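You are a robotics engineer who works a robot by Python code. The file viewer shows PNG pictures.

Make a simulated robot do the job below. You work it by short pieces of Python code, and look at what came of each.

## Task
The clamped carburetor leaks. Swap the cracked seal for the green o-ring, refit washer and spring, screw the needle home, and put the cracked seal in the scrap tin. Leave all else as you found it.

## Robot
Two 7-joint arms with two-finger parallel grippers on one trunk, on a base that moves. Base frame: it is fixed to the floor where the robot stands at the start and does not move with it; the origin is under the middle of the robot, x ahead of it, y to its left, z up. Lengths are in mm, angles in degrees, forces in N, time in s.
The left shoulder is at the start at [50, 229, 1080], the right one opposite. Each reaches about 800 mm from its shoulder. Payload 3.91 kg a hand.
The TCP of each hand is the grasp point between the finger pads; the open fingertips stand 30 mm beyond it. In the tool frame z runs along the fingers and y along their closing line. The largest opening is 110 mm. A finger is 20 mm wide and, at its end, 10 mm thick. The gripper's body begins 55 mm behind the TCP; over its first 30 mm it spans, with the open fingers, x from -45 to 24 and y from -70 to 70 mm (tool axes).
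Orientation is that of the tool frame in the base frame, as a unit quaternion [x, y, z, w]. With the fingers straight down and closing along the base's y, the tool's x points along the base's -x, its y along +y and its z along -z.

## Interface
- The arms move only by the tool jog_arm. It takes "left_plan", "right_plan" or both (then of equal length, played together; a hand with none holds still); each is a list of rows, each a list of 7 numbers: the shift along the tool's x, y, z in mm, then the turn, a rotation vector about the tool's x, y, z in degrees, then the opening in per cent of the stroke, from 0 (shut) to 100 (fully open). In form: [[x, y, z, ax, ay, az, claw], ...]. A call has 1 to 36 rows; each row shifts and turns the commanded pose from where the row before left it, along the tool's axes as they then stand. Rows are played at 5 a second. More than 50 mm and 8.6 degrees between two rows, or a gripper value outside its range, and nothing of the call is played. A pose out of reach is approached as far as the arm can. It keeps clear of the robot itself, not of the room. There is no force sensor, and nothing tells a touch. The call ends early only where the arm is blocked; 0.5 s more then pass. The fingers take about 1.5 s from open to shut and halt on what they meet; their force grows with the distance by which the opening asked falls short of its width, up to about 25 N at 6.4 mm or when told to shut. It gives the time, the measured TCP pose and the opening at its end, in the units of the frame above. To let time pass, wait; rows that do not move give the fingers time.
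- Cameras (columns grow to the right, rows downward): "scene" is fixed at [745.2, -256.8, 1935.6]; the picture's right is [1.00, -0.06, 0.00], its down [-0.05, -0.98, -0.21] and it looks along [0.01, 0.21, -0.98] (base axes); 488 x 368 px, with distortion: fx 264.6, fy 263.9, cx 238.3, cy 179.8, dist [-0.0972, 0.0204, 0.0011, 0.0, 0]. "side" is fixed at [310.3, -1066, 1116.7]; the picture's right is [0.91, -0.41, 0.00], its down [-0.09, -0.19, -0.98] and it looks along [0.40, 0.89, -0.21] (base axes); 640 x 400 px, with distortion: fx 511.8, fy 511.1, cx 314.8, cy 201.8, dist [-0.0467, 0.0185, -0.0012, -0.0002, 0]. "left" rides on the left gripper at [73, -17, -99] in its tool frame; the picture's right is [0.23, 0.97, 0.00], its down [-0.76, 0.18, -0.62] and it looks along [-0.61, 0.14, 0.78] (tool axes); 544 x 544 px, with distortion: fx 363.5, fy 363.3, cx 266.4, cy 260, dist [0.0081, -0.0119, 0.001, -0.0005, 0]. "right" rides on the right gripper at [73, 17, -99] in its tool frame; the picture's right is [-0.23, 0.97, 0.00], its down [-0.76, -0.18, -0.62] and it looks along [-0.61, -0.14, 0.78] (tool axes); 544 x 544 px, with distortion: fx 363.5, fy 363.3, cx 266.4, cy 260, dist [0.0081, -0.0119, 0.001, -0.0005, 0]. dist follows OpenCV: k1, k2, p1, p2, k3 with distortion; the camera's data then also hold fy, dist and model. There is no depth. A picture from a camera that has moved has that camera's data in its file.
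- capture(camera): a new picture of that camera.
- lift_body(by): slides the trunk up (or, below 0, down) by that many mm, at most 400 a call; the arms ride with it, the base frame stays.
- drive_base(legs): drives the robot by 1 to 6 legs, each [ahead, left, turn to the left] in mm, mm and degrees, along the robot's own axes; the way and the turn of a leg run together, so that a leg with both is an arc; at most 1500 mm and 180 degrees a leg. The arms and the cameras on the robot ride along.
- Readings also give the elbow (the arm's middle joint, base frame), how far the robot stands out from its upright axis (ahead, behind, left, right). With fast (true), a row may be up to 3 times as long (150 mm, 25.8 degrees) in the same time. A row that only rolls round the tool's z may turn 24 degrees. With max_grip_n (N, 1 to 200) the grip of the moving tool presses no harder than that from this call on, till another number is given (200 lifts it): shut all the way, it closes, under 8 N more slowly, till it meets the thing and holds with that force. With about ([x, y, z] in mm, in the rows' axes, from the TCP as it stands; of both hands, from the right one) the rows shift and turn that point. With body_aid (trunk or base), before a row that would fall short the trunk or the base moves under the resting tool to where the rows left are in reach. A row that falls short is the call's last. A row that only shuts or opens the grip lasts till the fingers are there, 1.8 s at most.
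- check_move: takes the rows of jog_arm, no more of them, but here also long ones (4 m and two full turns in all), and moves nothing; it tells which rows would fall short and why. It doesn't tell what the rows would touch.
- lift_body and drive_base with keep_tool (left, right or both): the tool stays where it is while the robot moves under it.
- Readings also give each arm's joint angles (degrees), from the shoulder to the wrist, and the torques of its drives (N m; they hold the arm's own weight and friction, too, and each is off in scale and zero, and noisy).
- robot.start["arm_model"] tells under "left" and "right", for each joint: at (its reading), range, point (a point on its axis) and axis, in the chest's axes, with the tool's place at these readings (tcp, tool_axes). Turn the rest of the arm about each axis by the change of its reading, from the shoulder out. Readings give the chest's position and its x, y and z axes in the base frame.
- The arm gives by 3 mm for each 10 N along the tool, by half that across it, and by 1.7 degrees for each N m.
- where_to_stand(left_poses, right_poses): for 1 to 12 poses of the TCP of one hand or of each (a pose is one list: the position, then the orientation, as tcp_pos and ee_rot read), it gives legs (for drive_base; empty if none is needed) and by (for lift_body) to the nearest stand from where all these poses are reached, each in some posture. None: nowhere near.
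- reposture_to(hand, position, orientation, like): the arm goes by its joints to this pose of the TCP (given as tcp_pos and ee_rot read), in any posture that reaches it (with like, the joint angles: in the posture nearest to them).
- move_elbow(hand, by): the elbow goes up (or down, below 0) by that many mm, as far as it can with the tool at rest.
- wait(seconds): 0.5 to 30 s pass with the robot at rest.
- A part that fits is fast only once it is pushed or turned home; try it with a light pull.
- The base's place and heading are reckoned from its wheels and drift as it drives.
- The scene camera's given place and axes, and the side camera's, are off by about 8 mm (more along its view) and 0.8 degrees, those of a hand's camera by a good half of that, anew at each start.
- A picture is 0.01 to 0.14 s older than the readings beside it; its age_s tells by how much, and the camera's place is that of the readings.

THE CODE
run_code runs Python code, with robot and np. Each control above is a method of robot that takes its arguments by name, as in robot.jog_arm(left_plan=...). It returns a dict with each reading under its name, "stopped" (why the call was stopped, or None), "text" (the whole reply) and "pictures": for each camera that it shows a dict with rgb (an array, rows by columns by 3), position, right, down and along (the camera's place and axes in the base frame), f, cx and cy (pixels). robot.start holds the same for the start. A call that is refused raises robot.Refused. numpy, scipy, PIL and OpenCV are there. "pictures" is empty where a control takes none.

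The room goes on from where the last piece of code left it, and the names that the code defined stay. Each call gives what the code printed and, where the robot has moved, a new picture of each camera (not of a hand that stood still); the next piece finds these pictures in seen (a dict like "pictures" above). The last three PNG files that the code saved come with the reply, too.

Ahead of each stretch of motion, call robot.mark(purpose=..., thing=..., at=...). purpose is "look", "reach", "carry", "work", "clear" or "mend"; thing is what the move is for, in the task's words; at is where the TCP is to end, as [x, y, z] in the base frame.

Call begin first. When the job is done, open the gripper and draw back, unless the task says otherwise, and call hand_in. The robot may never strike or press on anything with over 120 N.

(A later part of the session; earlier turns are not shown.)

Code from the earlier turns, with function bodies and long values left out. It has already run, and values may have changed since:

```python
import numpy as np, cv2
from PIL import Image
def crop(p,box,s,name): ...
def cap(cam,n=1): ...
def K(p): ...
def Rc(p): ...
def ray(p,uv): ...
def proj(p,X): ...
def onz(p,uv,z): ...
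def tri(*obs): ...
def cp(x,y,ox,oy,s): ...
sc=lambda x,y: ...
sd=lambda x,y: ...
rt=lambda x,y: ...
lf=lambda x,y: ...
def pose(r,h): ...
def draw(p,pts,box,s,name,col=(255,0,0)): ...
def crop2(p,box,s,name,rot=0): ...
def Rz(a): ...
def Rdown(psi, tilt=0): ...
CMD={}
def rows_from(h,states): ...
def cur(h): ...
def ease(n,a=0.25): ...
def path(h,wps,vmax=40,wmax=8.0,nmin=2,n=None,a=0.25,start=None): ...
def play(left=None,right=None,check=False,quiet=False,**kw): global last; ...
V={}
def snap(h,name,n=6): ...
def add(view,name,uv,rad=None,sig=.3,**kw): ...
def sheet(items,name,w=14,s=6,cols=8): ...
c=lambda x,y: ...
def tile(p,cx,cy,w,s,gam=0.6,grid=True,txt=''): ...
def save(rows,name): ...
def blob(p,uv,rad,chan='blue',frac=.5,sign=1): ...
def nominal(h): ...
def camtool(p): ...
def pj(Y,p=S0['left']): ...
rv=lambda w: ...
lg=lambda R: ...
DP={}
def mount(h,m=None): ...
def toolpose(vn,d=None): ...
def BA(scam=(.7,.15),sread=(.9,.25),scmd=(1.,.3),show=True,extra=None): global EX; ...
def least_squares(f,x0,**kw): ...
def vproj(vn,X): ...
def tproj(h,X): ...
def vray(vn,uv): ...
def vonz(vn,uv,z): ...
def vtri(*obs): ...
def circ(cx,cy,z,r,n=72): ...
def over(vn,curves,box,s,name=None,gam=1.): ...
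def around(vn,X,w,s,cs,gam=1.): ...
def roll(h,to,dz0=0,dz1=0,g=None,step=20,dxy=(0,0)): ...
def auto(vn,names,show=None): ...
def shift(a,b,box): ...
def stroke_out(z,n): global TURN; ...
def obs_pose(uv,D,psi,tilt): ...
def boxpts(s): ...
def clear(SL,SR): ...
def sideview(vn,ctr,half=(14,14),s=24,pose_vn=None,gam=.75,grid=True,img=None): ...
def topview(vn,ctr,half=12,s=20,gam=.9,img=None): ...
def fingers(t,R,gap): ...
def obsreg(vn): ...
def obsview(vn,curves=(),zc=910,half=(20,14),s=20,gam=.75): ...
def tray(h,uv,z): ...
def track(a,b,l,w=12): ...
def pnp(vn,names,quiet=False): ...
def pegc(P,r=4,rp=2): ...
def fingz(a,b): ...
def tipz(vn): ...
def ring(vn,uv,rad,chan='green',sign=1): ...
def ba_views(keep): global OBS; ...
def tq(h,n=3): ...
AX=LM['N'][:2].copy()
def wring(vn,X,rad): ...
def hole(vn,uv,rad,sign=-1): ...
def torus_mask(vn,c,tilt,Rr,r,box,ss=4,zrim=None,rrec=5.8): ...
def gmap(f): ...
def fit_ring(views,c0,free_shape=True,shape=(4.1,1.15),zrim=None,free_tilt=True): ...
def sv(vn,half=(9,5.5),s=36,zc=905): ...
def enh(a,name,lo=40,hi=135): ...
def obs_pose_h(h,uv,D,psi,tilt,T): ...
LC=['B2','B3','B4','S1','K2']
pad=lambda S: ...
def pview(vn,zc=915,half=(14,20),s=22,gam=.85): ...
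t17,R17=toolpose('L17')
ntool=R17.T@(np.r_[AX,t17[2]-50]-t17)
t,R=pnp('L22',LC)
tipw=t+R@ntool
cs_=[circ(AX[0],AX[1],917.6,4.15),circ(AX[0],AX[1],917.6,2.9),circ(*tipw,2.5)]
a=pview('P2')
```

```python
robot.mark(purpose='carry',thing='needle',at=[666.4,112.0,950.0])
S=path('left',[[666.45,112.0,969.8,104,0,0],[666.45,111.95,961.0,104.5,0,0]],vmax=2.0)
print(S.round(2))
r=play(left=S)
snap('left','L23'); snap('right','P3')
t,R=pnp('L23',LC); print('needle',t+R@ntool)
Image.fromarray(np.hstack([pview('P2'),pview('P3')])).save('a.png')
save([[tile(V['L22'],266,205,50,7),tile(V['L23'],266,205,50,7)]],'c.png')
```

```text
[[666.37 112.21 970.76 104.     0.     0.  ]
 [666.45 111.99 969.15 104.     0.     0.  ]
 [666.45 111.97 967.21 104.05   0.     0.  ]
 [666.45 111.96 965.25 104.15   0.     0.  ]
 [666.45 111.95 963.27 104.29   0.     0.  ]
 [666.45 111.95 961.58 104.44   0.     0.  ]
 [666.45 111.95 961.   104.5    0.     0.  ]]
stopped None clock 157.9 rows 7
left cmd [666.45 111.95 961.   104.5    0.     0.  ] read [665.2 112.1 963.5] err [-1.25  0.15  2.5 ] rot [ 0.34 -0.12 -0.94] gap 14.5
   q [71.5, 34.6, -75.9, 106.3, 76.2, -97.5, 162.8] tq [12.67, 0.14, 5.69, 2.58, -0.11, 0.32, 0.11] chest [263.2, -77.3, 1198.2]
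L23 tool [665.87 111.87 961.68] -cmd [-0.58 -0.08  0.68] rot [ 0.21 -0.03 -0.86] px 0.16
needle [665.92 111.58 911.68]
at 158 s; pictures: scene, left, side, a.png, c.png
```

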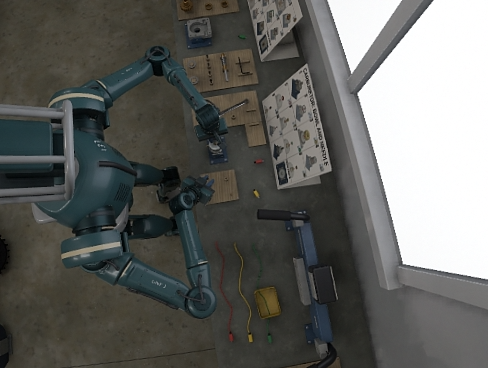

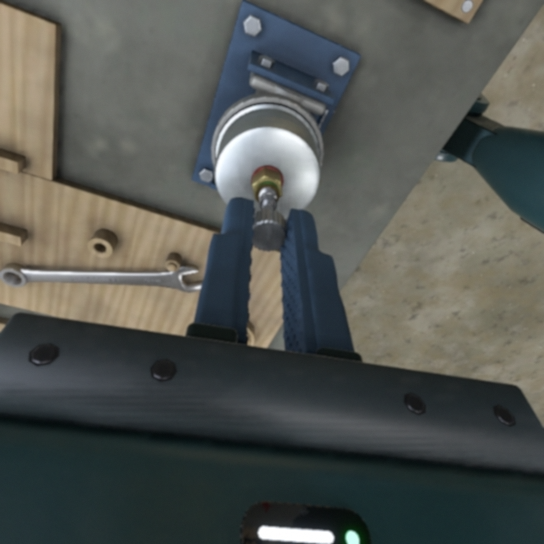

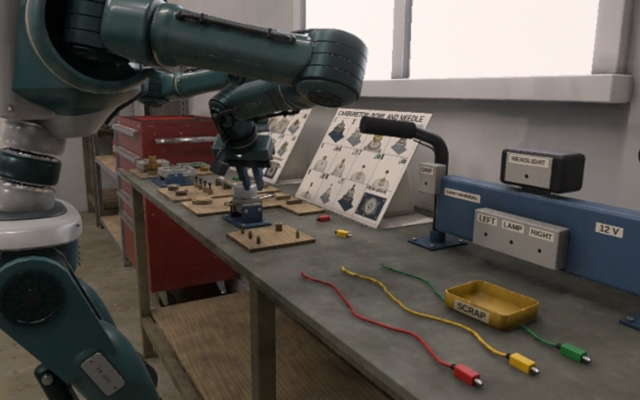

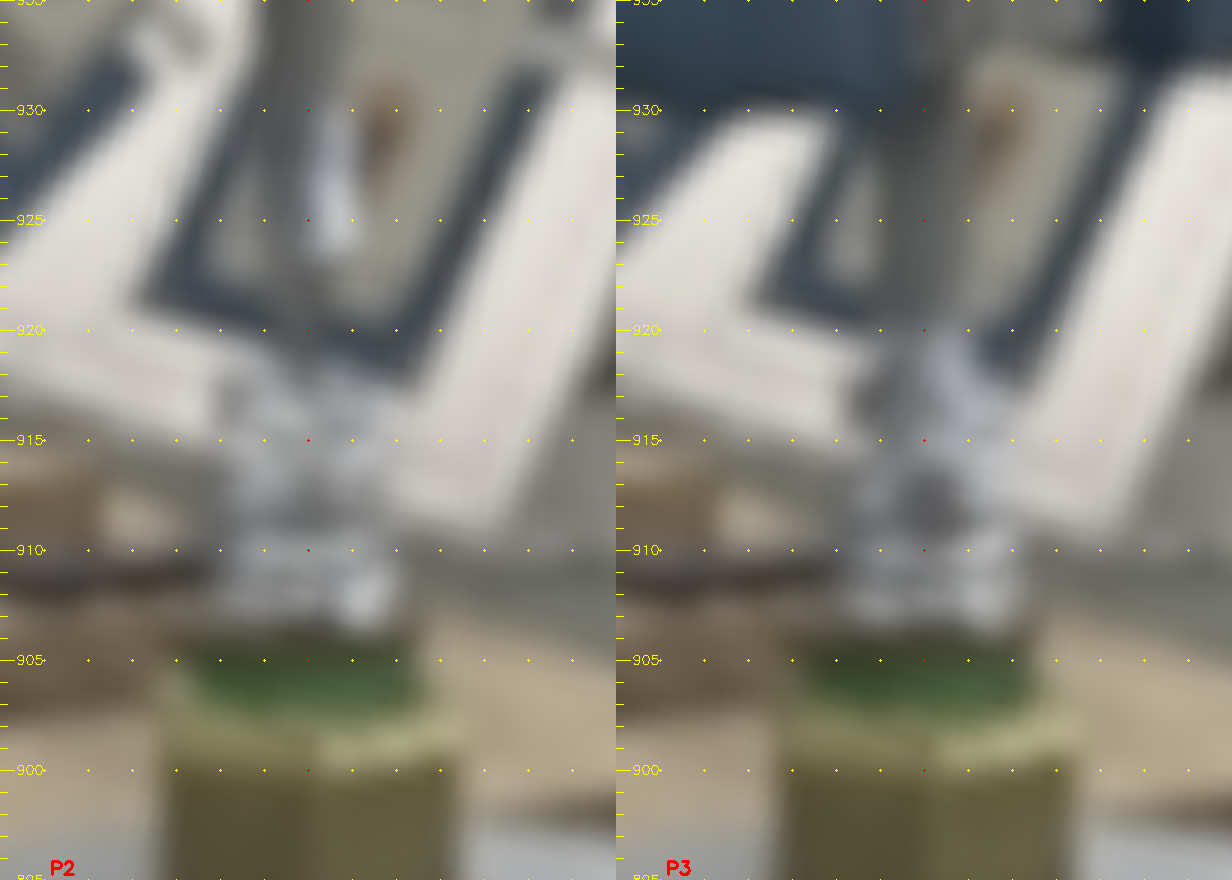

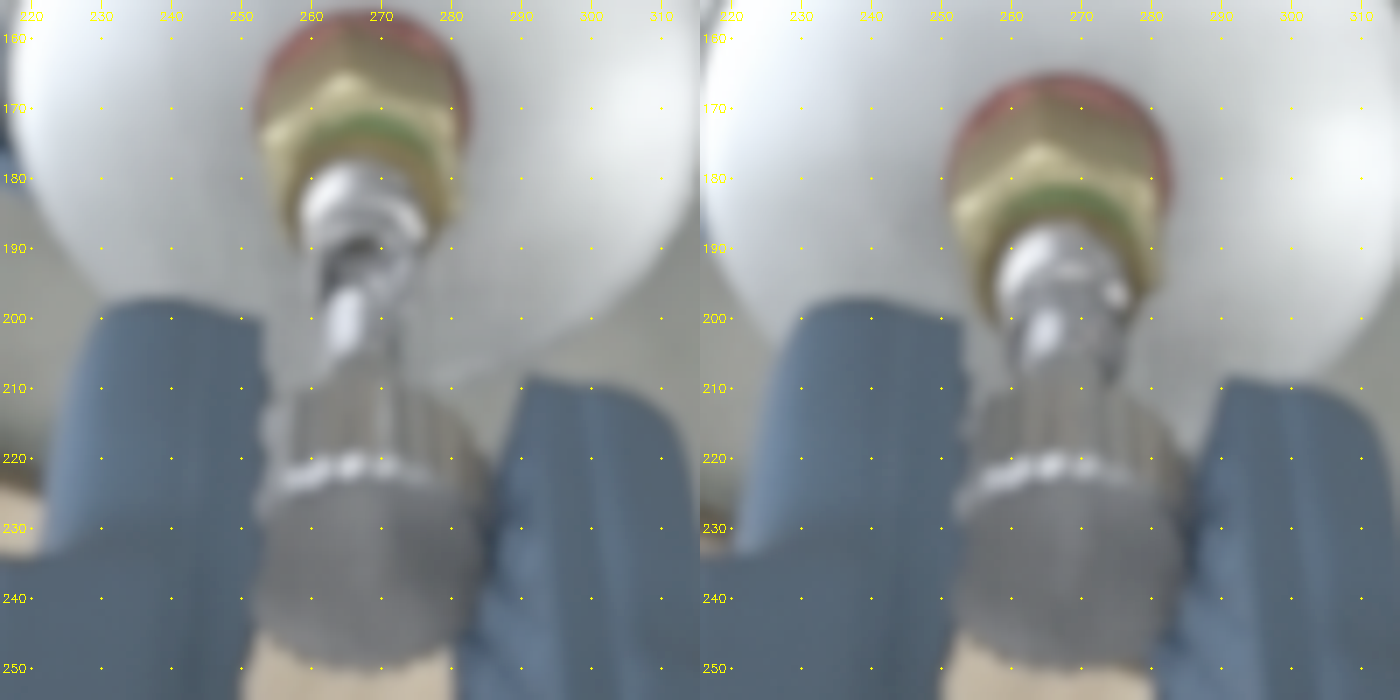

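```python
S=path('left',[[666.45,112.0,951.5,105,0,0]],vmax=1.8)
r=play(left=S)
snap('left','L24'); snap('right','P4')
t,R=pnp('L24',['B3','B4','K2']); print('needle',t+R@ntool)
for k in ['L15','L16','L17','L18']:
    print(k,V[k]['cmd'],V[k]['gap'],V[k]['read']['left_joint torques'], toolpose(k)[0] if k in DP else None)
Image.fromarray(np.hstack([pview('P3'),pview('P4')])).save('a.png')
save([[tile(V['L17'],266,215,50,7),tile(V['L24'],266,215,50,7)]],'c.png')
```

```text
stopped None clock 159.7 rows 8
left cmd [666.45 112.   951.5  105.     0.     0.  ] read [666.1 112.4 952.8] err [-0.35  0.4   1.3 ] rot [ 0.16  0.02 -0.87] gap 14.5
   q [70.5, 34.6, -76.4, 106.0, 75.1, -96.6, 163.0] tq [12.61, 0.29, 5.72, 2.88, -0.16, 0.36, 0.09] chest [263.3, -77.3, 1198.2]
L24 tool [665.98 111.95 952.11] -cmd [-0.47 -0.05  0.61] rot [ 0.1   0.03 -0.84] px 0.23
needle [665.98 111.56 902.11]
L15 [666.  112.1 952.3 105.    0.    0. ] 14.4 [14.56, 0.16, 7.37, 2.54, -0.13, 0.08, 0.18] [665.94 111.96 951.1 ]
L16 [ 666.   112.1  949.9 -225.     0.    24. ] 26.3 [12.96, -0.06, 5.86, 2.04, -0.09, 0.26, 0.05] None
L17 [666.  112.1 952.7 105.    0.    0. ] 14.5 [12.66, 0.2, 5.96, 2.45, -0.13, 0.22, 0.1] [666.12 112.25 952.32]
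L18 [666.  112.1 972.  105.    0.    0. ] 14.5 [13.57, 0.14, 5.97, 2.67, -0.02, 0.21, 0.1] [665.59 112.63 972.53]
at 160 s; pictures: scene, left, side, a.png, c.png
```

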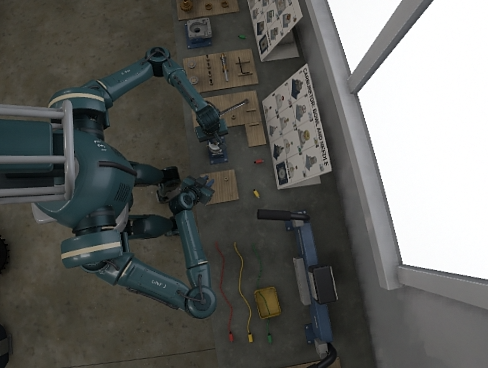

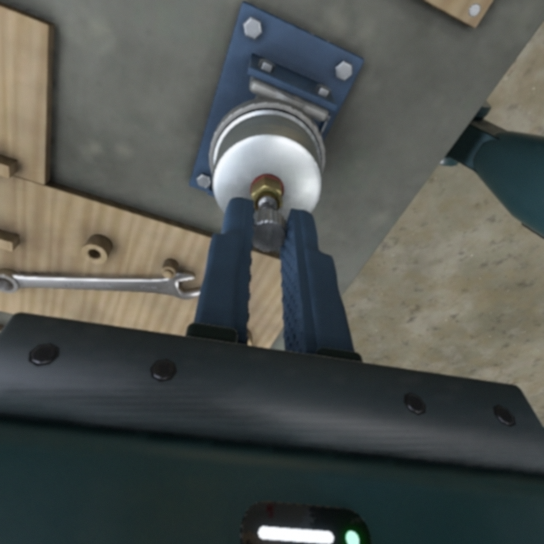

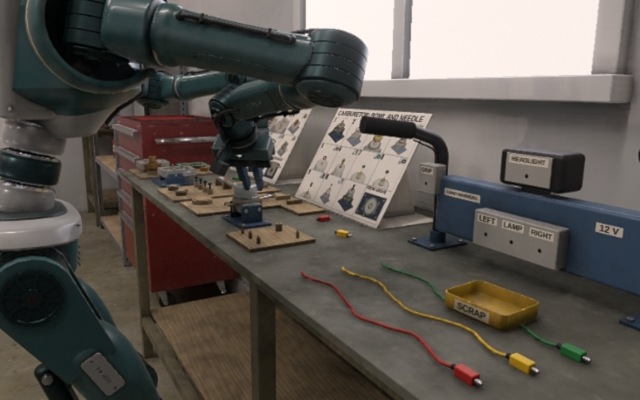

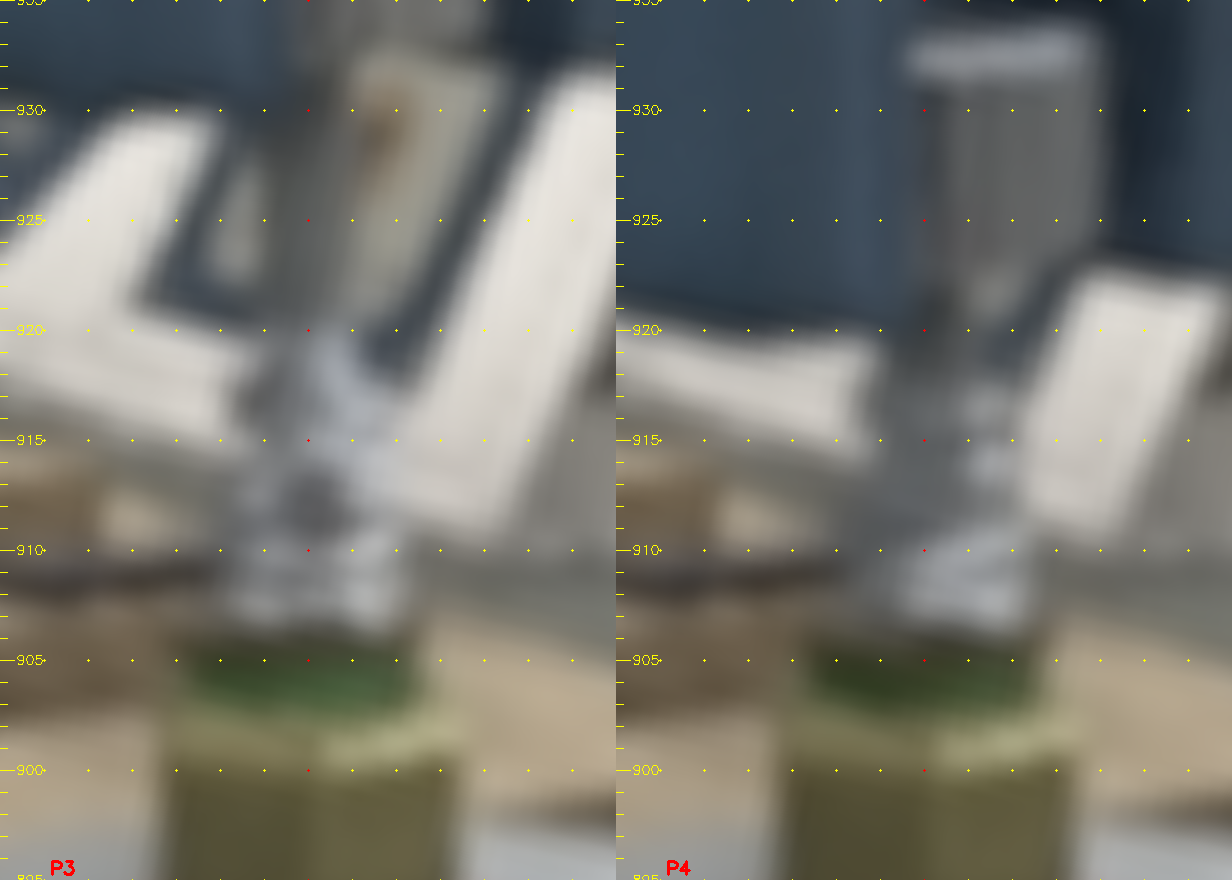

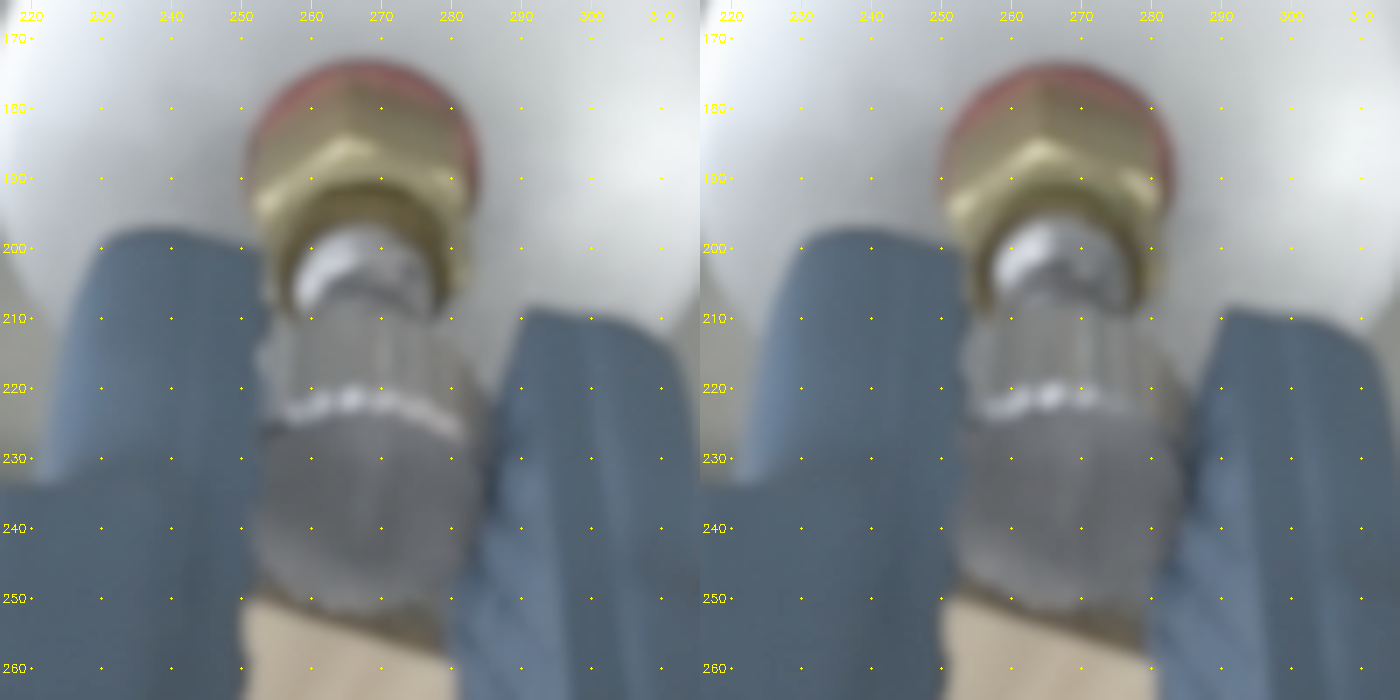

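```python
robot.mark(purpose='work',thing='needle',at=[666.2,111.9,948.2])
S=roll('left',-225,dz0=-2.6,dz1=-0.6)
# spread the sinking over the turn and turn about the needle's own axis
z0=CMD['left']['p'][2]; f=(105-S[:,3])/330
S[:,2]=z0-2.6*np.clip(np.arange(1,len(S)+1)/2,0,1)-0.7*f
o=np.array([0.42,0.05,0]); c0=cur('left')[:2]+(Rdown(105,0)@o)[:2]
for s in S: s[:2]=c0-(Rdown(s[3],0)@o)[:2]
print(c0); print(S.round(2))
r=play(left=S)
snap('left','L25'); snap('right','P5')
print(tq('left',1)) if False else None
Image.fromarray(np.hstack([pview('P4'),pview('P5')])).save('a.png')
save([[tile(V['L16'],266,215,50,7),tile(V['L25'],266,215,50,7)]],'c.png')
for k in V:
    if k[0]=='L': print(k,V[k]['cmd'],V[k]['gap'])
```

```text
[666.51 111.58]
[[ 666.48  112.    950.19  101.      0.      0.  ]
 [ 666.54  112.    948.87   93.      0.      0.  ]
 [ 666.68  111.97  948.83   73.88    0.      0.  ]
 [ 666.79  111.9   948.79   54.75    0.      0.  ]
 [ 666.88  111.79  948.75   35.62    0.      0.  ]
 [ 666.93  111.65  948.71   16.5     0.      0.  ]
 [ 666.93  111.51  948.67   -2.62    0.      0.  ]
 [ 666.88  111.38  948.63  -21.75    0.      0.  ]
 [ 666.8   111.27  948.59  -40.88    0.      0.  ]
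 [ 666.68  111.19  948.55  -60.      0.      0.  ]
 [ 666.54  111.16  948.51  -79.12    0.      0.  ]
 [ 666.4   111.17  948.47  -98.25    0.      0.  ]
 [ 666.27  111.23  948.43 -117.38    0.      0.  ]
 [ 666.17  111.33  948.39 -136.5     0.      0.  ]
 [ 666.11  111.45  948.35 -155.62    0.      0.  ]
 [ 666.09  111.59  948.31 -174.75    0.      0.  ]
 [ 666.11  111.73  948.27 -193.88    0.      0.  ]
 [ 666.19  111.85  948.23 -213.      0.      0.  ]
 [ 666.23  111.89  948.21 -221.      0.      0.  ]
 [ 666.25  111.91  948.2  -225.      0.      0.  ]]
stopped None clock 164.1 rows 20
left cmd [ 666.25  111.91  948.2  -225.      0.      0.  ] read [667.2 112.2 950.4] err [0.95 0.29 2.2 ] rot [ 0.15  0.06 -0.65] gap 14.5
   q [82.6, 35.6, -92.7, 105.7, 82.3, -85.1, -164.9] tq [13.39, 0.64, 5.64, 2.41, -0.05, 0.35, 0.08] chest [263.0, -78.5, 1205.8]
L1 [ 731.35  243.25 1186.05    9.9     0.    100.  ] 109.9
L2 [ 668.  160. 1045.  -75.    0.   65.] 72.0
L3 [ 678.  122. 1005. -150.    0.   48.] 52.5
L0 None 109.9
L4 [ 665.5  111.5  968.  -222.     0.    28. ] 31.0
L5 [ 665.7  111.5  947.5 -222.     0.    26. ] 28.8
L6 [ 665.7  111.5  947.5 -222.     0.     0. ] 14.4
L7 [665.7 111.5 948.5 103.    0.    0. ] 14.3
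L8 [666.  111.9 950.5 103.    0.    0. ] 14.3
L9 [ 666.   112.1  948.5 -225.     0.    24. ] 26.2
L10 [ 666.   112.1  948.5 -225.     0.     0. ] 14.3
L11 [666.  112.1 951.5 105.    0.    0. ] 14.3
L12 [ 666.   112.1  948.9 -225.     0.    24. ] 26.5
L13 [666.  112.1 951.7 105.    0.    0. ] 14.5
L14 [ 666.   112.1  949.5 -225.     0.    24. ] 26.3
L15 [666.  112.1 952.3 105.    0.    0. ] 14.4
L16 [ 666.   112.1  949.9 -225.     0.    24. ] 26.3
L17 [666.  112.1 952.7 105.    0.    0. ] 14.5
L18 [666.  112.1 972.  105.    0.    0. ] 14.5
L19 [ 666.   112.1 1002.   105.     0.     0. ] 14.5
L20 [686.3  251.85 923.39 -70.    35.     0.  ] 14.5
L21 [666.  112.1 978.  105.    0.    0. ] 14.5
L22 [666.3 112.4 971.3 104.    0.    0. ] 14.5
L23 [666.45 111.95 961.   104.5    0.     0.  ] 14.5
L24 [666.45 112.   951.5  105.     0.     0.  ] 14.5
L25 [ 666.25  111.91  948.2  -225.      0.      0.  ] 14.5
at 164 s; pictures: scene, left, side, a.png, c.png
```

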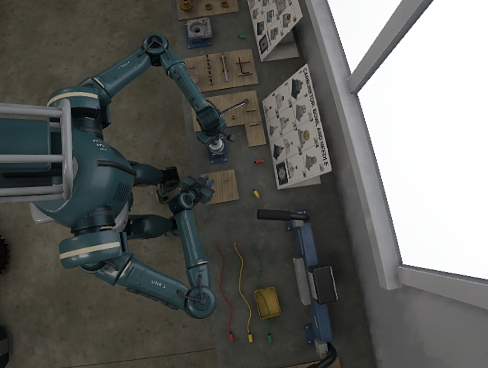

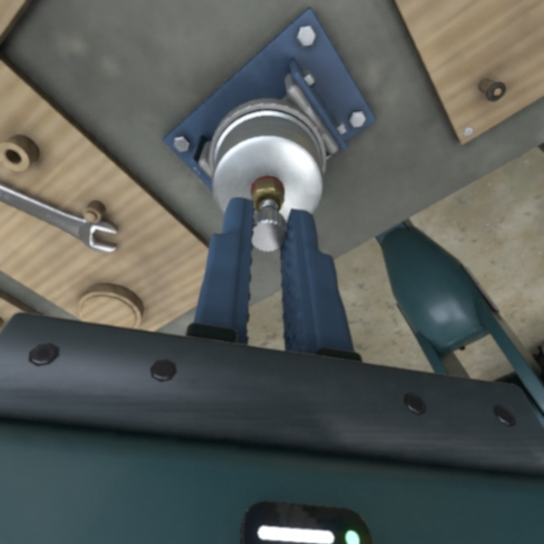

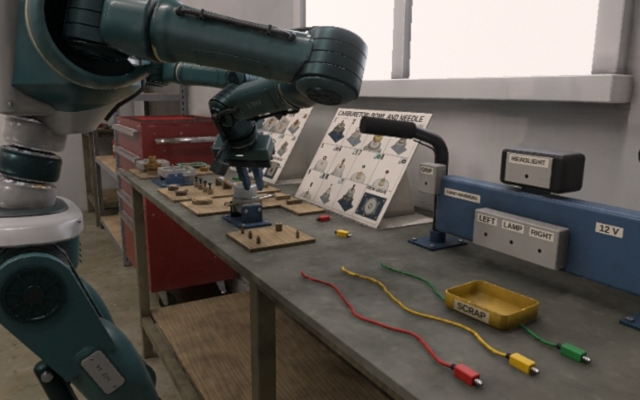

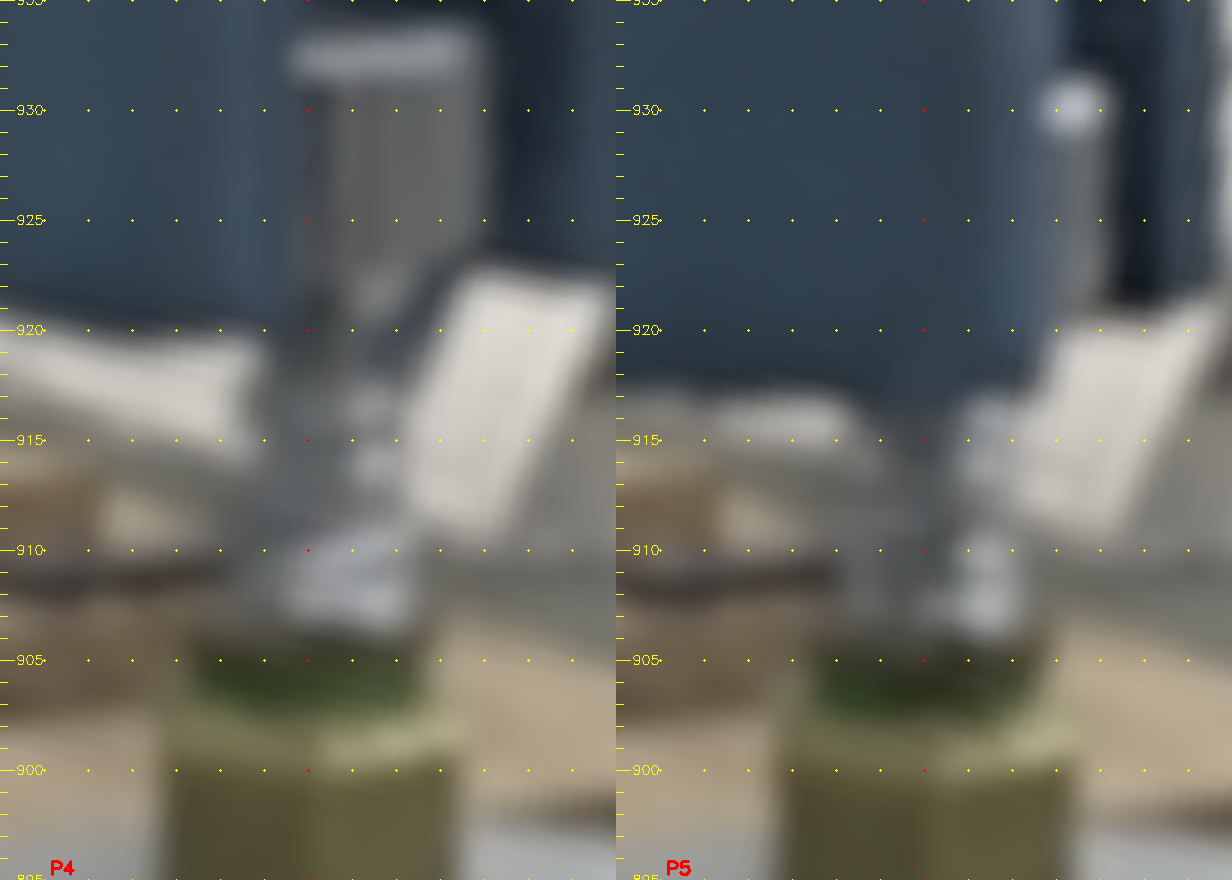

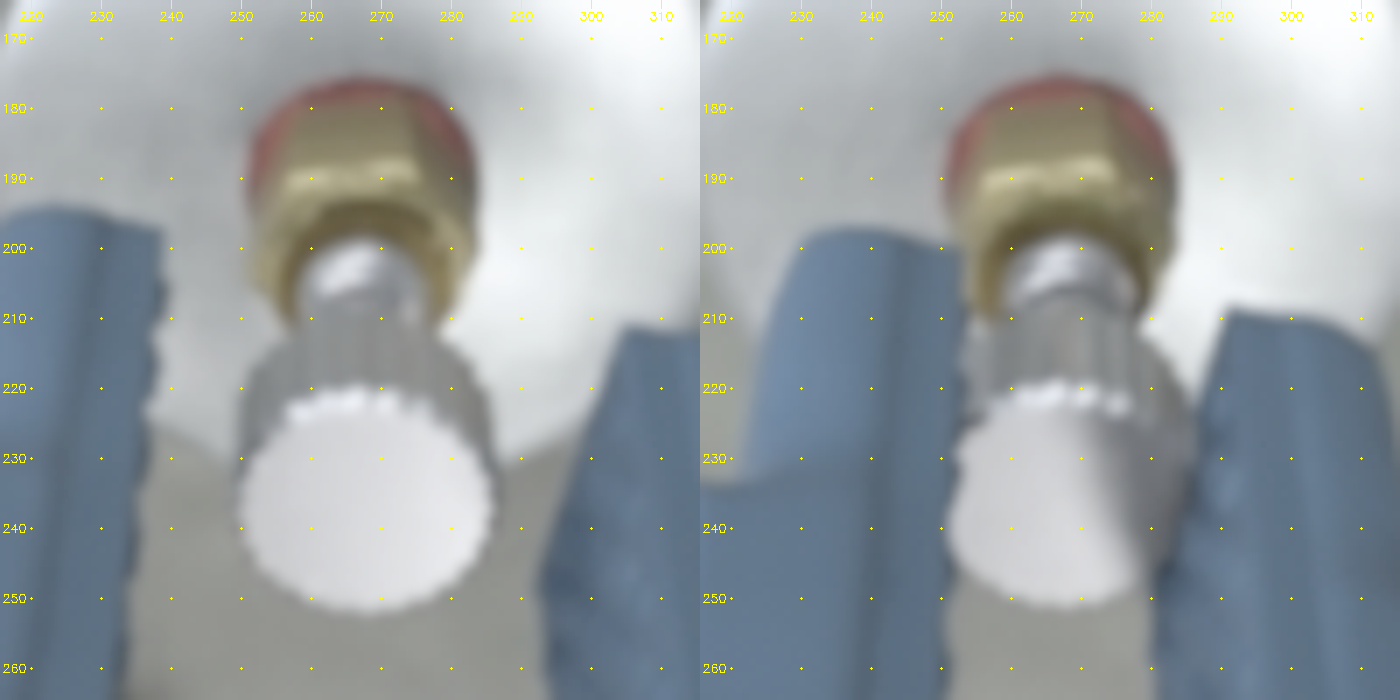

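```python
def back(z,xy=(666.25,111.9),to=105):
    s=cur('left'); s[5]=24
    S=roll('left',to,g=24,step=23)
    f=np.linspace(0,1,len(S)+1)[1:]
    S[:,:3]=s[:3]+np.outer(f,np.array([xy[0],xy[1],z])-s[:3])
    return np.vstack([s,S])
def fwd(dz=-0.7,to=-225,step=20):
    s=cur('left'); s[5]=0
    S=roll('left',to,g=0,step=step)
    f=(s[3]-S[:,3])/(s[3]-to)
    S[:,2]=s[2]+dz*f
    return np.vstack([s,S])
r=play(left=back(948.8))
snap('left','L26'); snap('right','P6')
t,R=pnp('L26',['B3','B4','K2'])
r=play(left=fwd())
snap('left','L27'); snap('right','P7')
HB=(254,216,272,252); NB=(245,170,292,196)
for k in ['L10','L25','L27']:
    print(k,'head',shift('L6',k,(256,214,270,230)),'nut',shift('L6',k,NB))
Image.fromarray(np.hstack([pview('P6'),pview('P7')])).save('a.png')
save([[tile(V['L26'],266,215,50,7),tile(V['L27'],266,215,50,7)]],'c.png')
```

```text
stopped None clock 168.5 rows 19
left cmd [666.25 111.9  948.8  105.     0.    24.  ] read [667.7 112.  950.3] err [1.45 0.1  1.5 ] rot [-0.07 -0.09 -0.37] gap 26.4
   q [66.3, 33.9, -72.7, 105.6, 72.0, -98.3, 162.2] tq [12.43, 0.24, 5.86, 3.1, 0.0, 0.2, 0.13] chest [262.7, -77.6, 1204.7]
L26 tool [666.2  111.85 949.68] -cmd [-0.05 -0.05  0.88] rot [-0.14  0.02 -0.37] px 0.19
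stopped None clock 173.4 rows 21
left cmd [ 666.25  111.9   948.1  -225.      0.      0.  ] read [665.4 111.6 949.4] err [-0.85 -0.3   1.3 ] rot [ 0.    0.   -0.18] gap 14.4
   q [82.7, 35.6, -92.2, 105.8, 82.5, -85.4, -164.4] tq [14.34, 0.14, 6.88, 1.89, -0.09, 0.24, 0.04] chest [263.3, -78.1, 1200.2]
L10 head (array([-0.05, -0.47], dtype=float32), 0.982) nut (array([-0.14, -0.74], dtype=float32), 0.989)
L25 head (array([-0.17,  0.46], dtype=float32), 0.977) nut (array([-0.15, -1.54], dtype=float32), 0.987)
L27 head (array([-0.48,  1.7 ], dtype=float32), 0.974) nut (array([-0.46,  0.11], dtype=float32), 0.991)
at 173 s; pictures: scene, side, a.png, c.png
```

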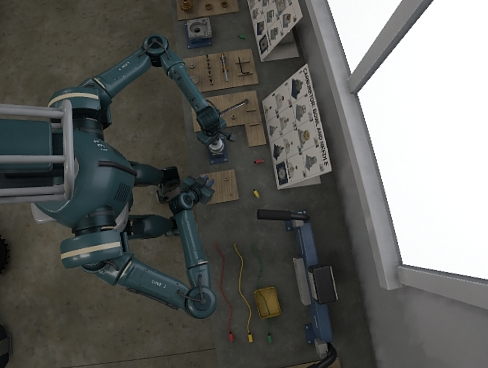

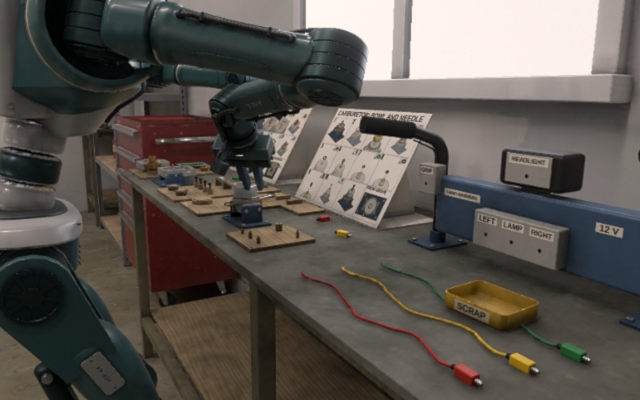

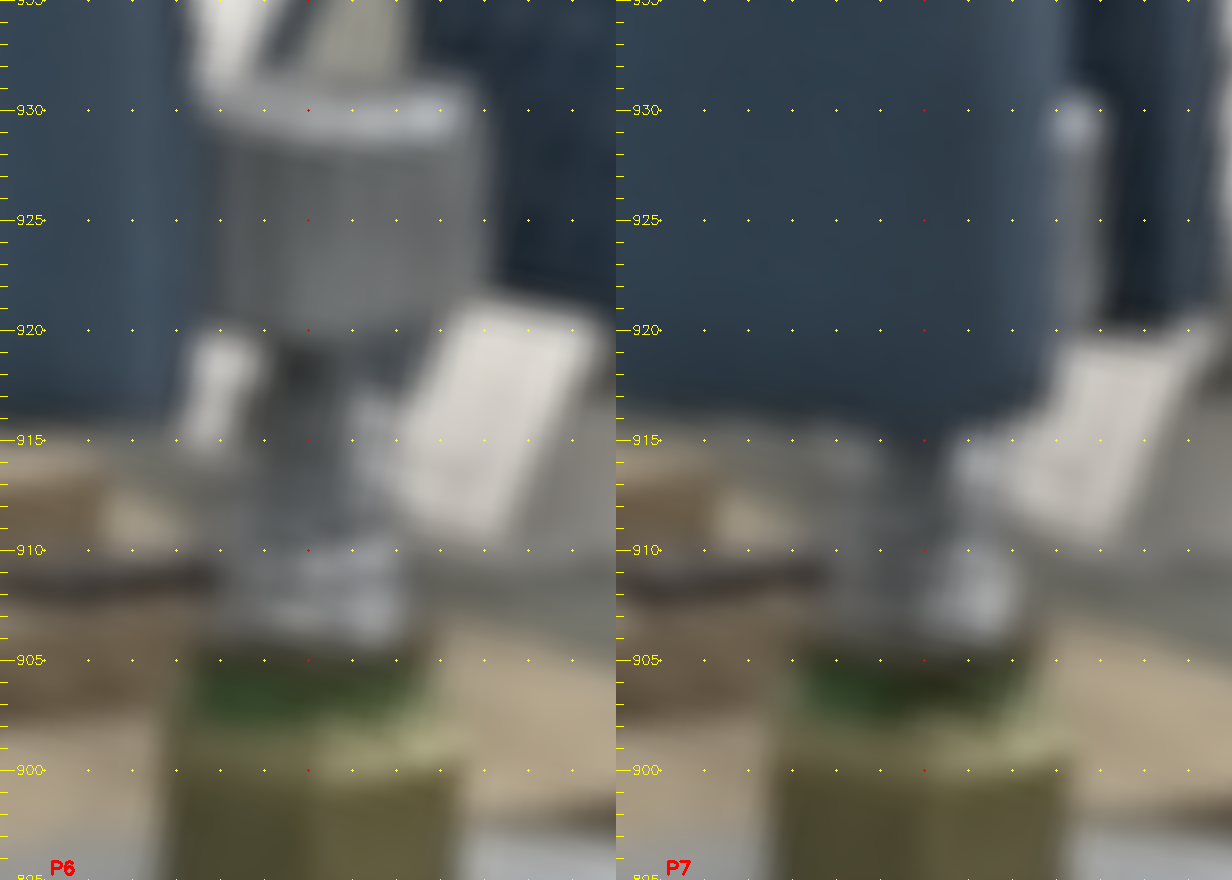

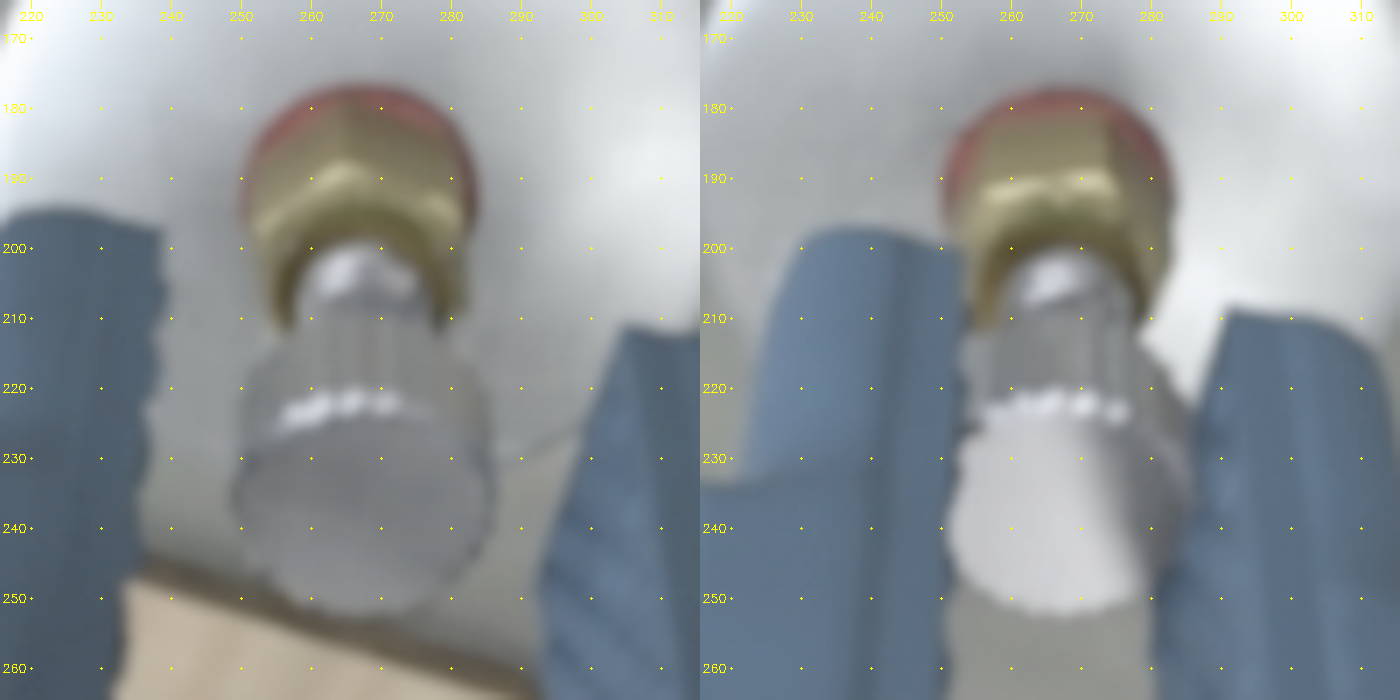

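```python
r=play(left=back(948.1))
snap('left','L28'); snap('right','P8')
t,R=pnp('L28',['B3','B4','K2'])
r=play(left=fwd(-1.0))
snap('left','L29'); snap('right','P9')
for k in ['L10','L25','L27','L29']:
    a,b=shift('L6',k,(256,214,270,230)),shift('L6',k,NB); print(k,a,b,'rel',a[0]-b[0])
for k in ['L9','L12','L14','L16']:
    a,b=shift('L5',k,(246,214,286,254)),shift('L5',k,NB); print(k,a,b,'rel',a[0]-b[0])
for k in ['L28']:
    a,b=shift('L26',k,(250,214,284,232)),shift('L26',k,NB); print(k,a,b,'rel',a[0]-b[0])
Image.fromarray(np.hstack([pview('P8'),pview('P9')])).save('a.png')
save([[tile(V['L6'],266,215,50,7),tile(V['L29'],266,215,50,7)]],'c.png')
```

```text
stopped None clock 177.8 rows 19
left cmd [666.25 111.9  948.1  105.     0.    24.  ] read [666.3 112.2 949.4] err [0.05 0.3  1.3 ] rot [ 0.05  0.25 -0.3 ] gap 26.3
   q [66.8, 33.7, -72.9, 105.3, 72.5, -98.5, 162.3] tq [12.73, 0.12, 5.62, 2.99, -0.07, 0.35, 0.05] chest [262.0, -77.7, 1202.7]
L28 tool [666.77 111.93 948.99] -cmd [0.52 0.03 0.89] rot [ 0.07  0.11 -0.3 ] px 0.1
stopped None clock 182.7 rows 21
left cmd [ 666.25  111.9   947.1  -225.      0.      0.  ] read [665.4 112.6 947.9] err [-0.85  0.7   0.8 ] rot [-0.06  0.15 -0.28] gap 14.3
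   q [82.8, 35.6, -92.3, 105.7, 82.7, -85.5, -164.6] tq [13.08, 0.23, 5.88, 2.38, -0.2, 0.32, 0.08] chest [262.1, -77.7, 1201.0]
L10 (array([-0.05, -0.47], dtype=float32), 0.982) (array([-0.14, -0.74], dtype=float32), 0.989) rel [0.09 0.27]
L25 (array([-0.17,  0.46], dtype=float32), 0.977) (array([-0.15, -1.54], dtype=float32), 0.987) rel [-0.02  1.99]
L27 (array([-0.48,  1.7 ], dtype=float32), 0.974) (array([-0.46,  0.11], dtype=float32), 0.991) rel [-0.02  1.59]
L29 (array([-0.81,  1.21], dtype=float32), 0.971) (array([-0.36,  0.18], dtype=float32), 0.991) rel [-0.45  1.03]
L9 (array([2.25, 0.49], dtype=float32), 0.99) (array([ 2.07, -0.08], dtype=float32), 0.99) rel [0.18 0.56]
L12 (array([2.39, 0.58], dtype=float32), 0.99) (array([ 2.22, -0.75], dtype=float32), 0.985) rel [0.16 1.33]
L14 (array([2.22, 0.89], dtype=float32), 0.989) (array([ 1.73, -1.23], dtype=float32), 0.984) rel [0.5  2.12]
L16 (array([1.61, 2.  ], dtype=float32), 0.99) (array([ 1.29, -1.19], dtype=float32), 0.984) rel [0.32 3.19]
L28 (array([1.53, 0.26], dtype=float32), 0.96) (array([1.43, 0.53], dtype=float32), 0.994) rel [ 0.1  -0.27]
at 183 s; pictures: scene, side, a.png, c.png
```

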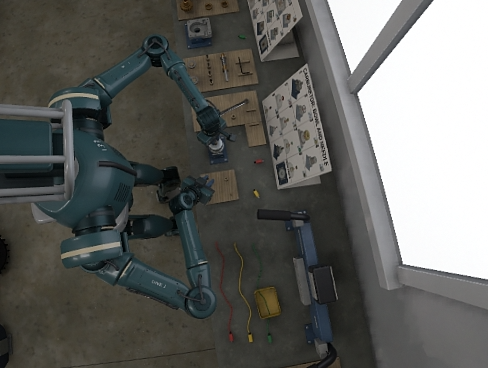

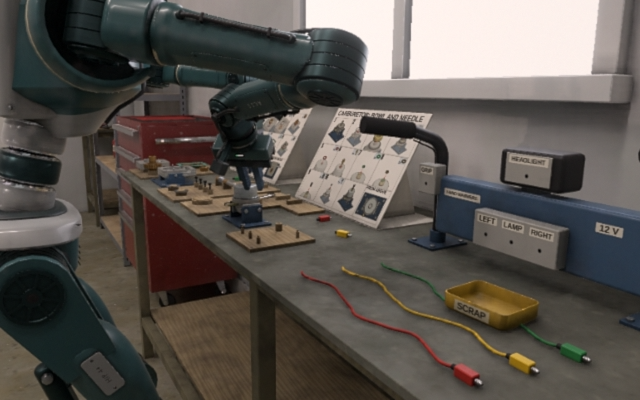

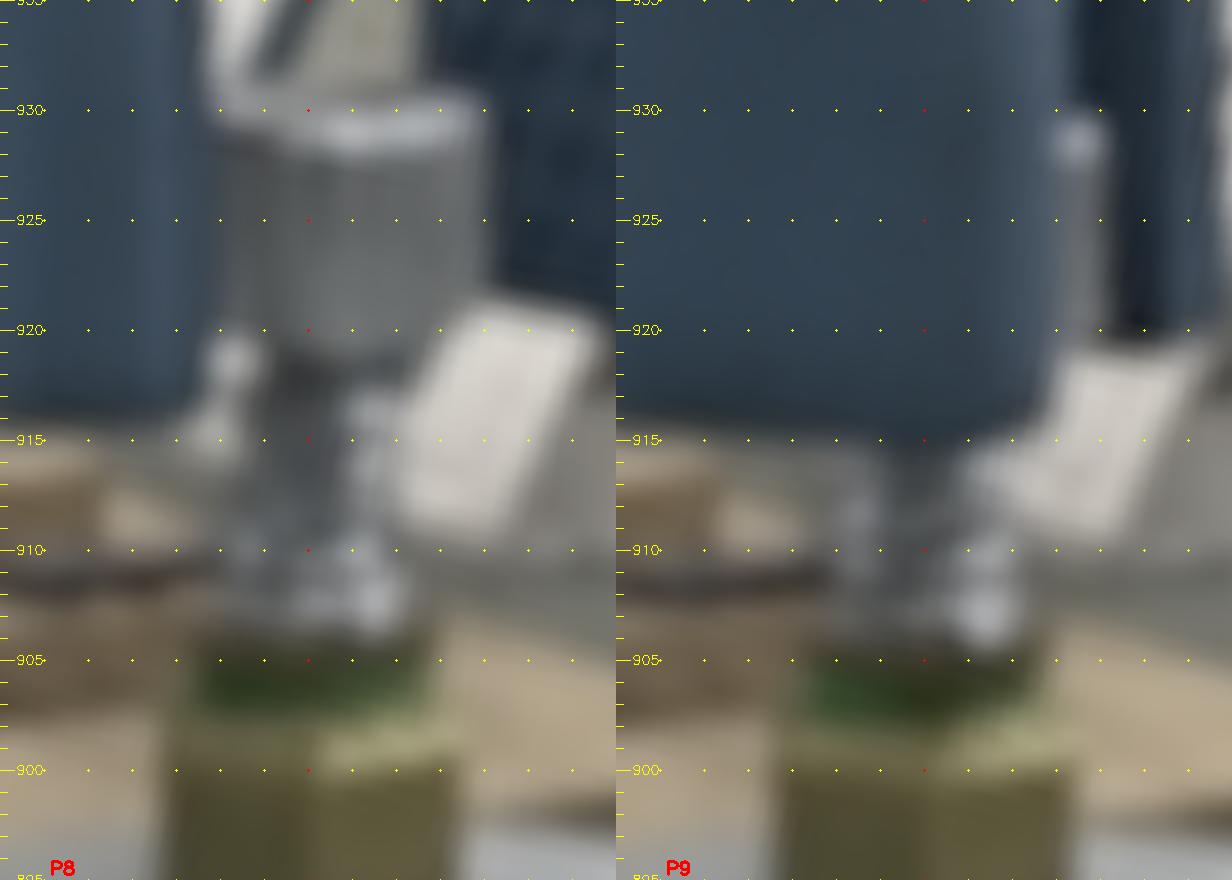

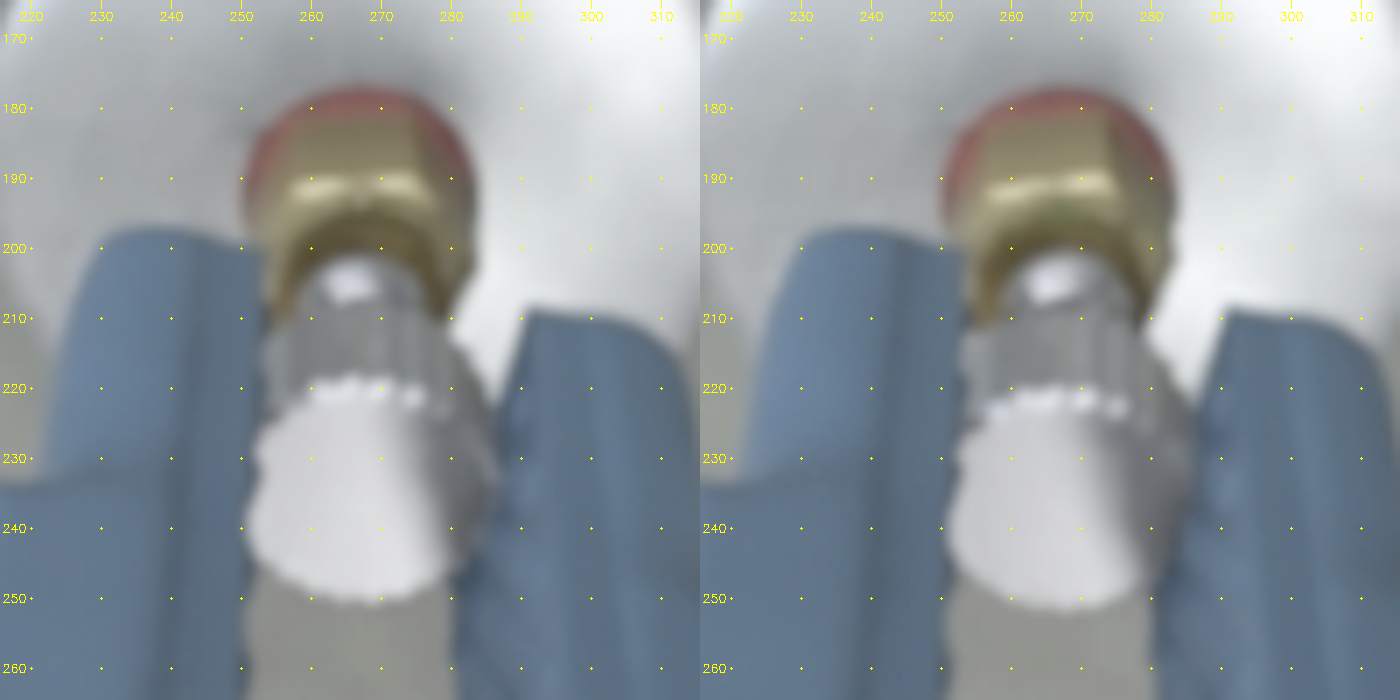

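```python
r=play(left=back(947.5,xy=(666.1,111.9)))
snap('left','L30'); snap('right','P10')
t,R=pnp('L30',['B3','B4','K2'])
r=play(left=fwd(-0.9))
snap('left','L31'); snap('right','P11')
for k in ['L29','L31']:
    a,b=shift('L6',k,(256,214,270,230)),shift('L6',k,NB); print(k,a,b,'rel',a[0]-b[0])
for k in ['L28','L30']:
    a,b=shift('L26',k,(250,214,284,232)),shift('L26',k,NB); print(k,a,b,'rel',a[0]-b[0])
print([ (k,V[k]['r']['left_joint torques'][6]) for k in ['L25','L27','L29','L31']])
Image.fromarray(np.hstack([pview('P10'),pview('P11')])).save('a.png')
save([[tile(V['L6'],266,215,50,7),tile(V['L31'],266,215,50,7)]],'c.png')
```

```text
stopped None clock 187.1 rows 19
left cmd [666.1 111.9 947.5 105.    0.   24. ] read [666.3 111.  948.5] err [ 0.2 -0.9  1. ] rot [-0.09  0.07 -0.14] gap 26.2
   q [67.1, 33.9, -73.1, 105.6, 72.8, -98.4, 162.8] tq [12.23, 0.35, 5.78, 3.31, -0.17, 0.2, 0.12] chest [262.2, -77.7, 1200.6]
L30 tool [666.29 111.79 947.72] -cmd [ 0.19 -0.11  0.22] rot [-0.02  0.07 -0.06] px 0.1
stopped None clock 192.0 rows 21
left cmd [ 666.1  111.9  946.6 -225.     0.     0. ] read [666.1 112.4 947.3] err [0.  0.5 0.7] rot [ 0.    0.   -0.03] gap 14.1
   q [84.3, 35.6, -93.4, 105.9, 83.6, -84.9, -164.1] tq [12.34, 0.44, 5.16, 1.95, -0.1, 0.15, 0.08] chest [262.4, -77.9, 1194.5]
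L29 (array([-0.81,  1.21], dtype=float32), 0.971) (array([-0.36,  0.18], dtype=float32), 0.991) rel [-0.45  1.03]
L31 (array([-0.7 ,  2.76], dtype=float32), 0.979) (array([-0.26,  2.25], dtype=float32), 0.987) rel [-0.44  0.52]
L28 (array([1.53, 0.26], dtype=float32), 0.96) (array([1.43, 0.53], dtype=float32), 0.994) rel [ 0.1  -0.27]
L30 (array([0.25, 1.15], dtype=float32), 0.979) (array([0.35, 1.92], dtype=float32), 0.99) rel [-0.11 -0.76]
Traceback (most recent call last):
  File "code105", line 10, in <module>
    print([ (k,V[k]['r']['left_joint torques'][6]) for k in ['L25','L27','L29','L31']])
               ~~~~~~~~~^^^^^^^^^^^^^^^^^^^^^^
KeyError: 'left_joint torques'
at 192 s; pictures: scene, side
```

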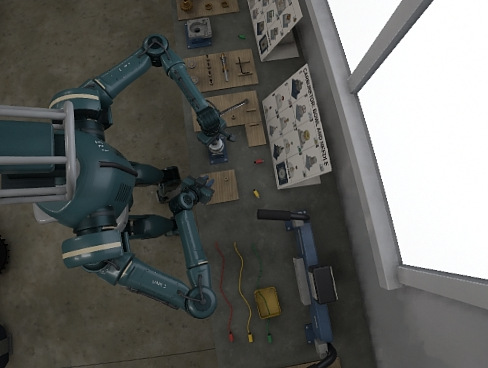

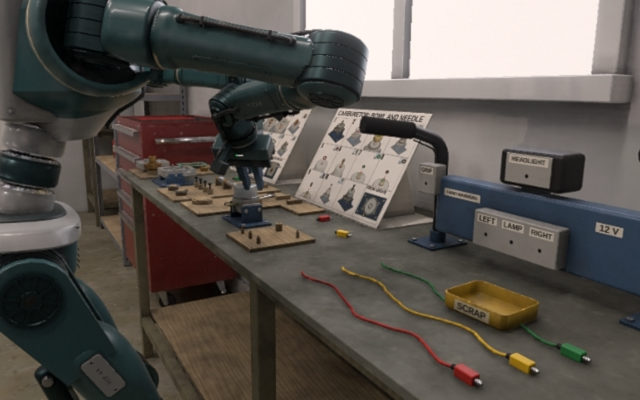

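```python
Image.fromarray(np.hstack([pview('P10'),pview('P11')])).save('a.png')
save([[tile(V['L6'],266,215,50,7),tile(V['L31'],266,215,50,7)]],'c.png')
sd=cap('side',8); sc=cap('scene',8)
a=Image.fromarray(sd['rgb']).crop((295,100,440,235)).resize((870,810),Image.BICUBIC)
b=Image.fromarray(V['L1']['rgb']).resize((810,810),Image.BICUBIC)
Image.fromarray(np.hstack([np.array(a),np.array(b)])).save('b.png')
```

```text
at 192 s; pictures: a.png, c.png, b.png
```

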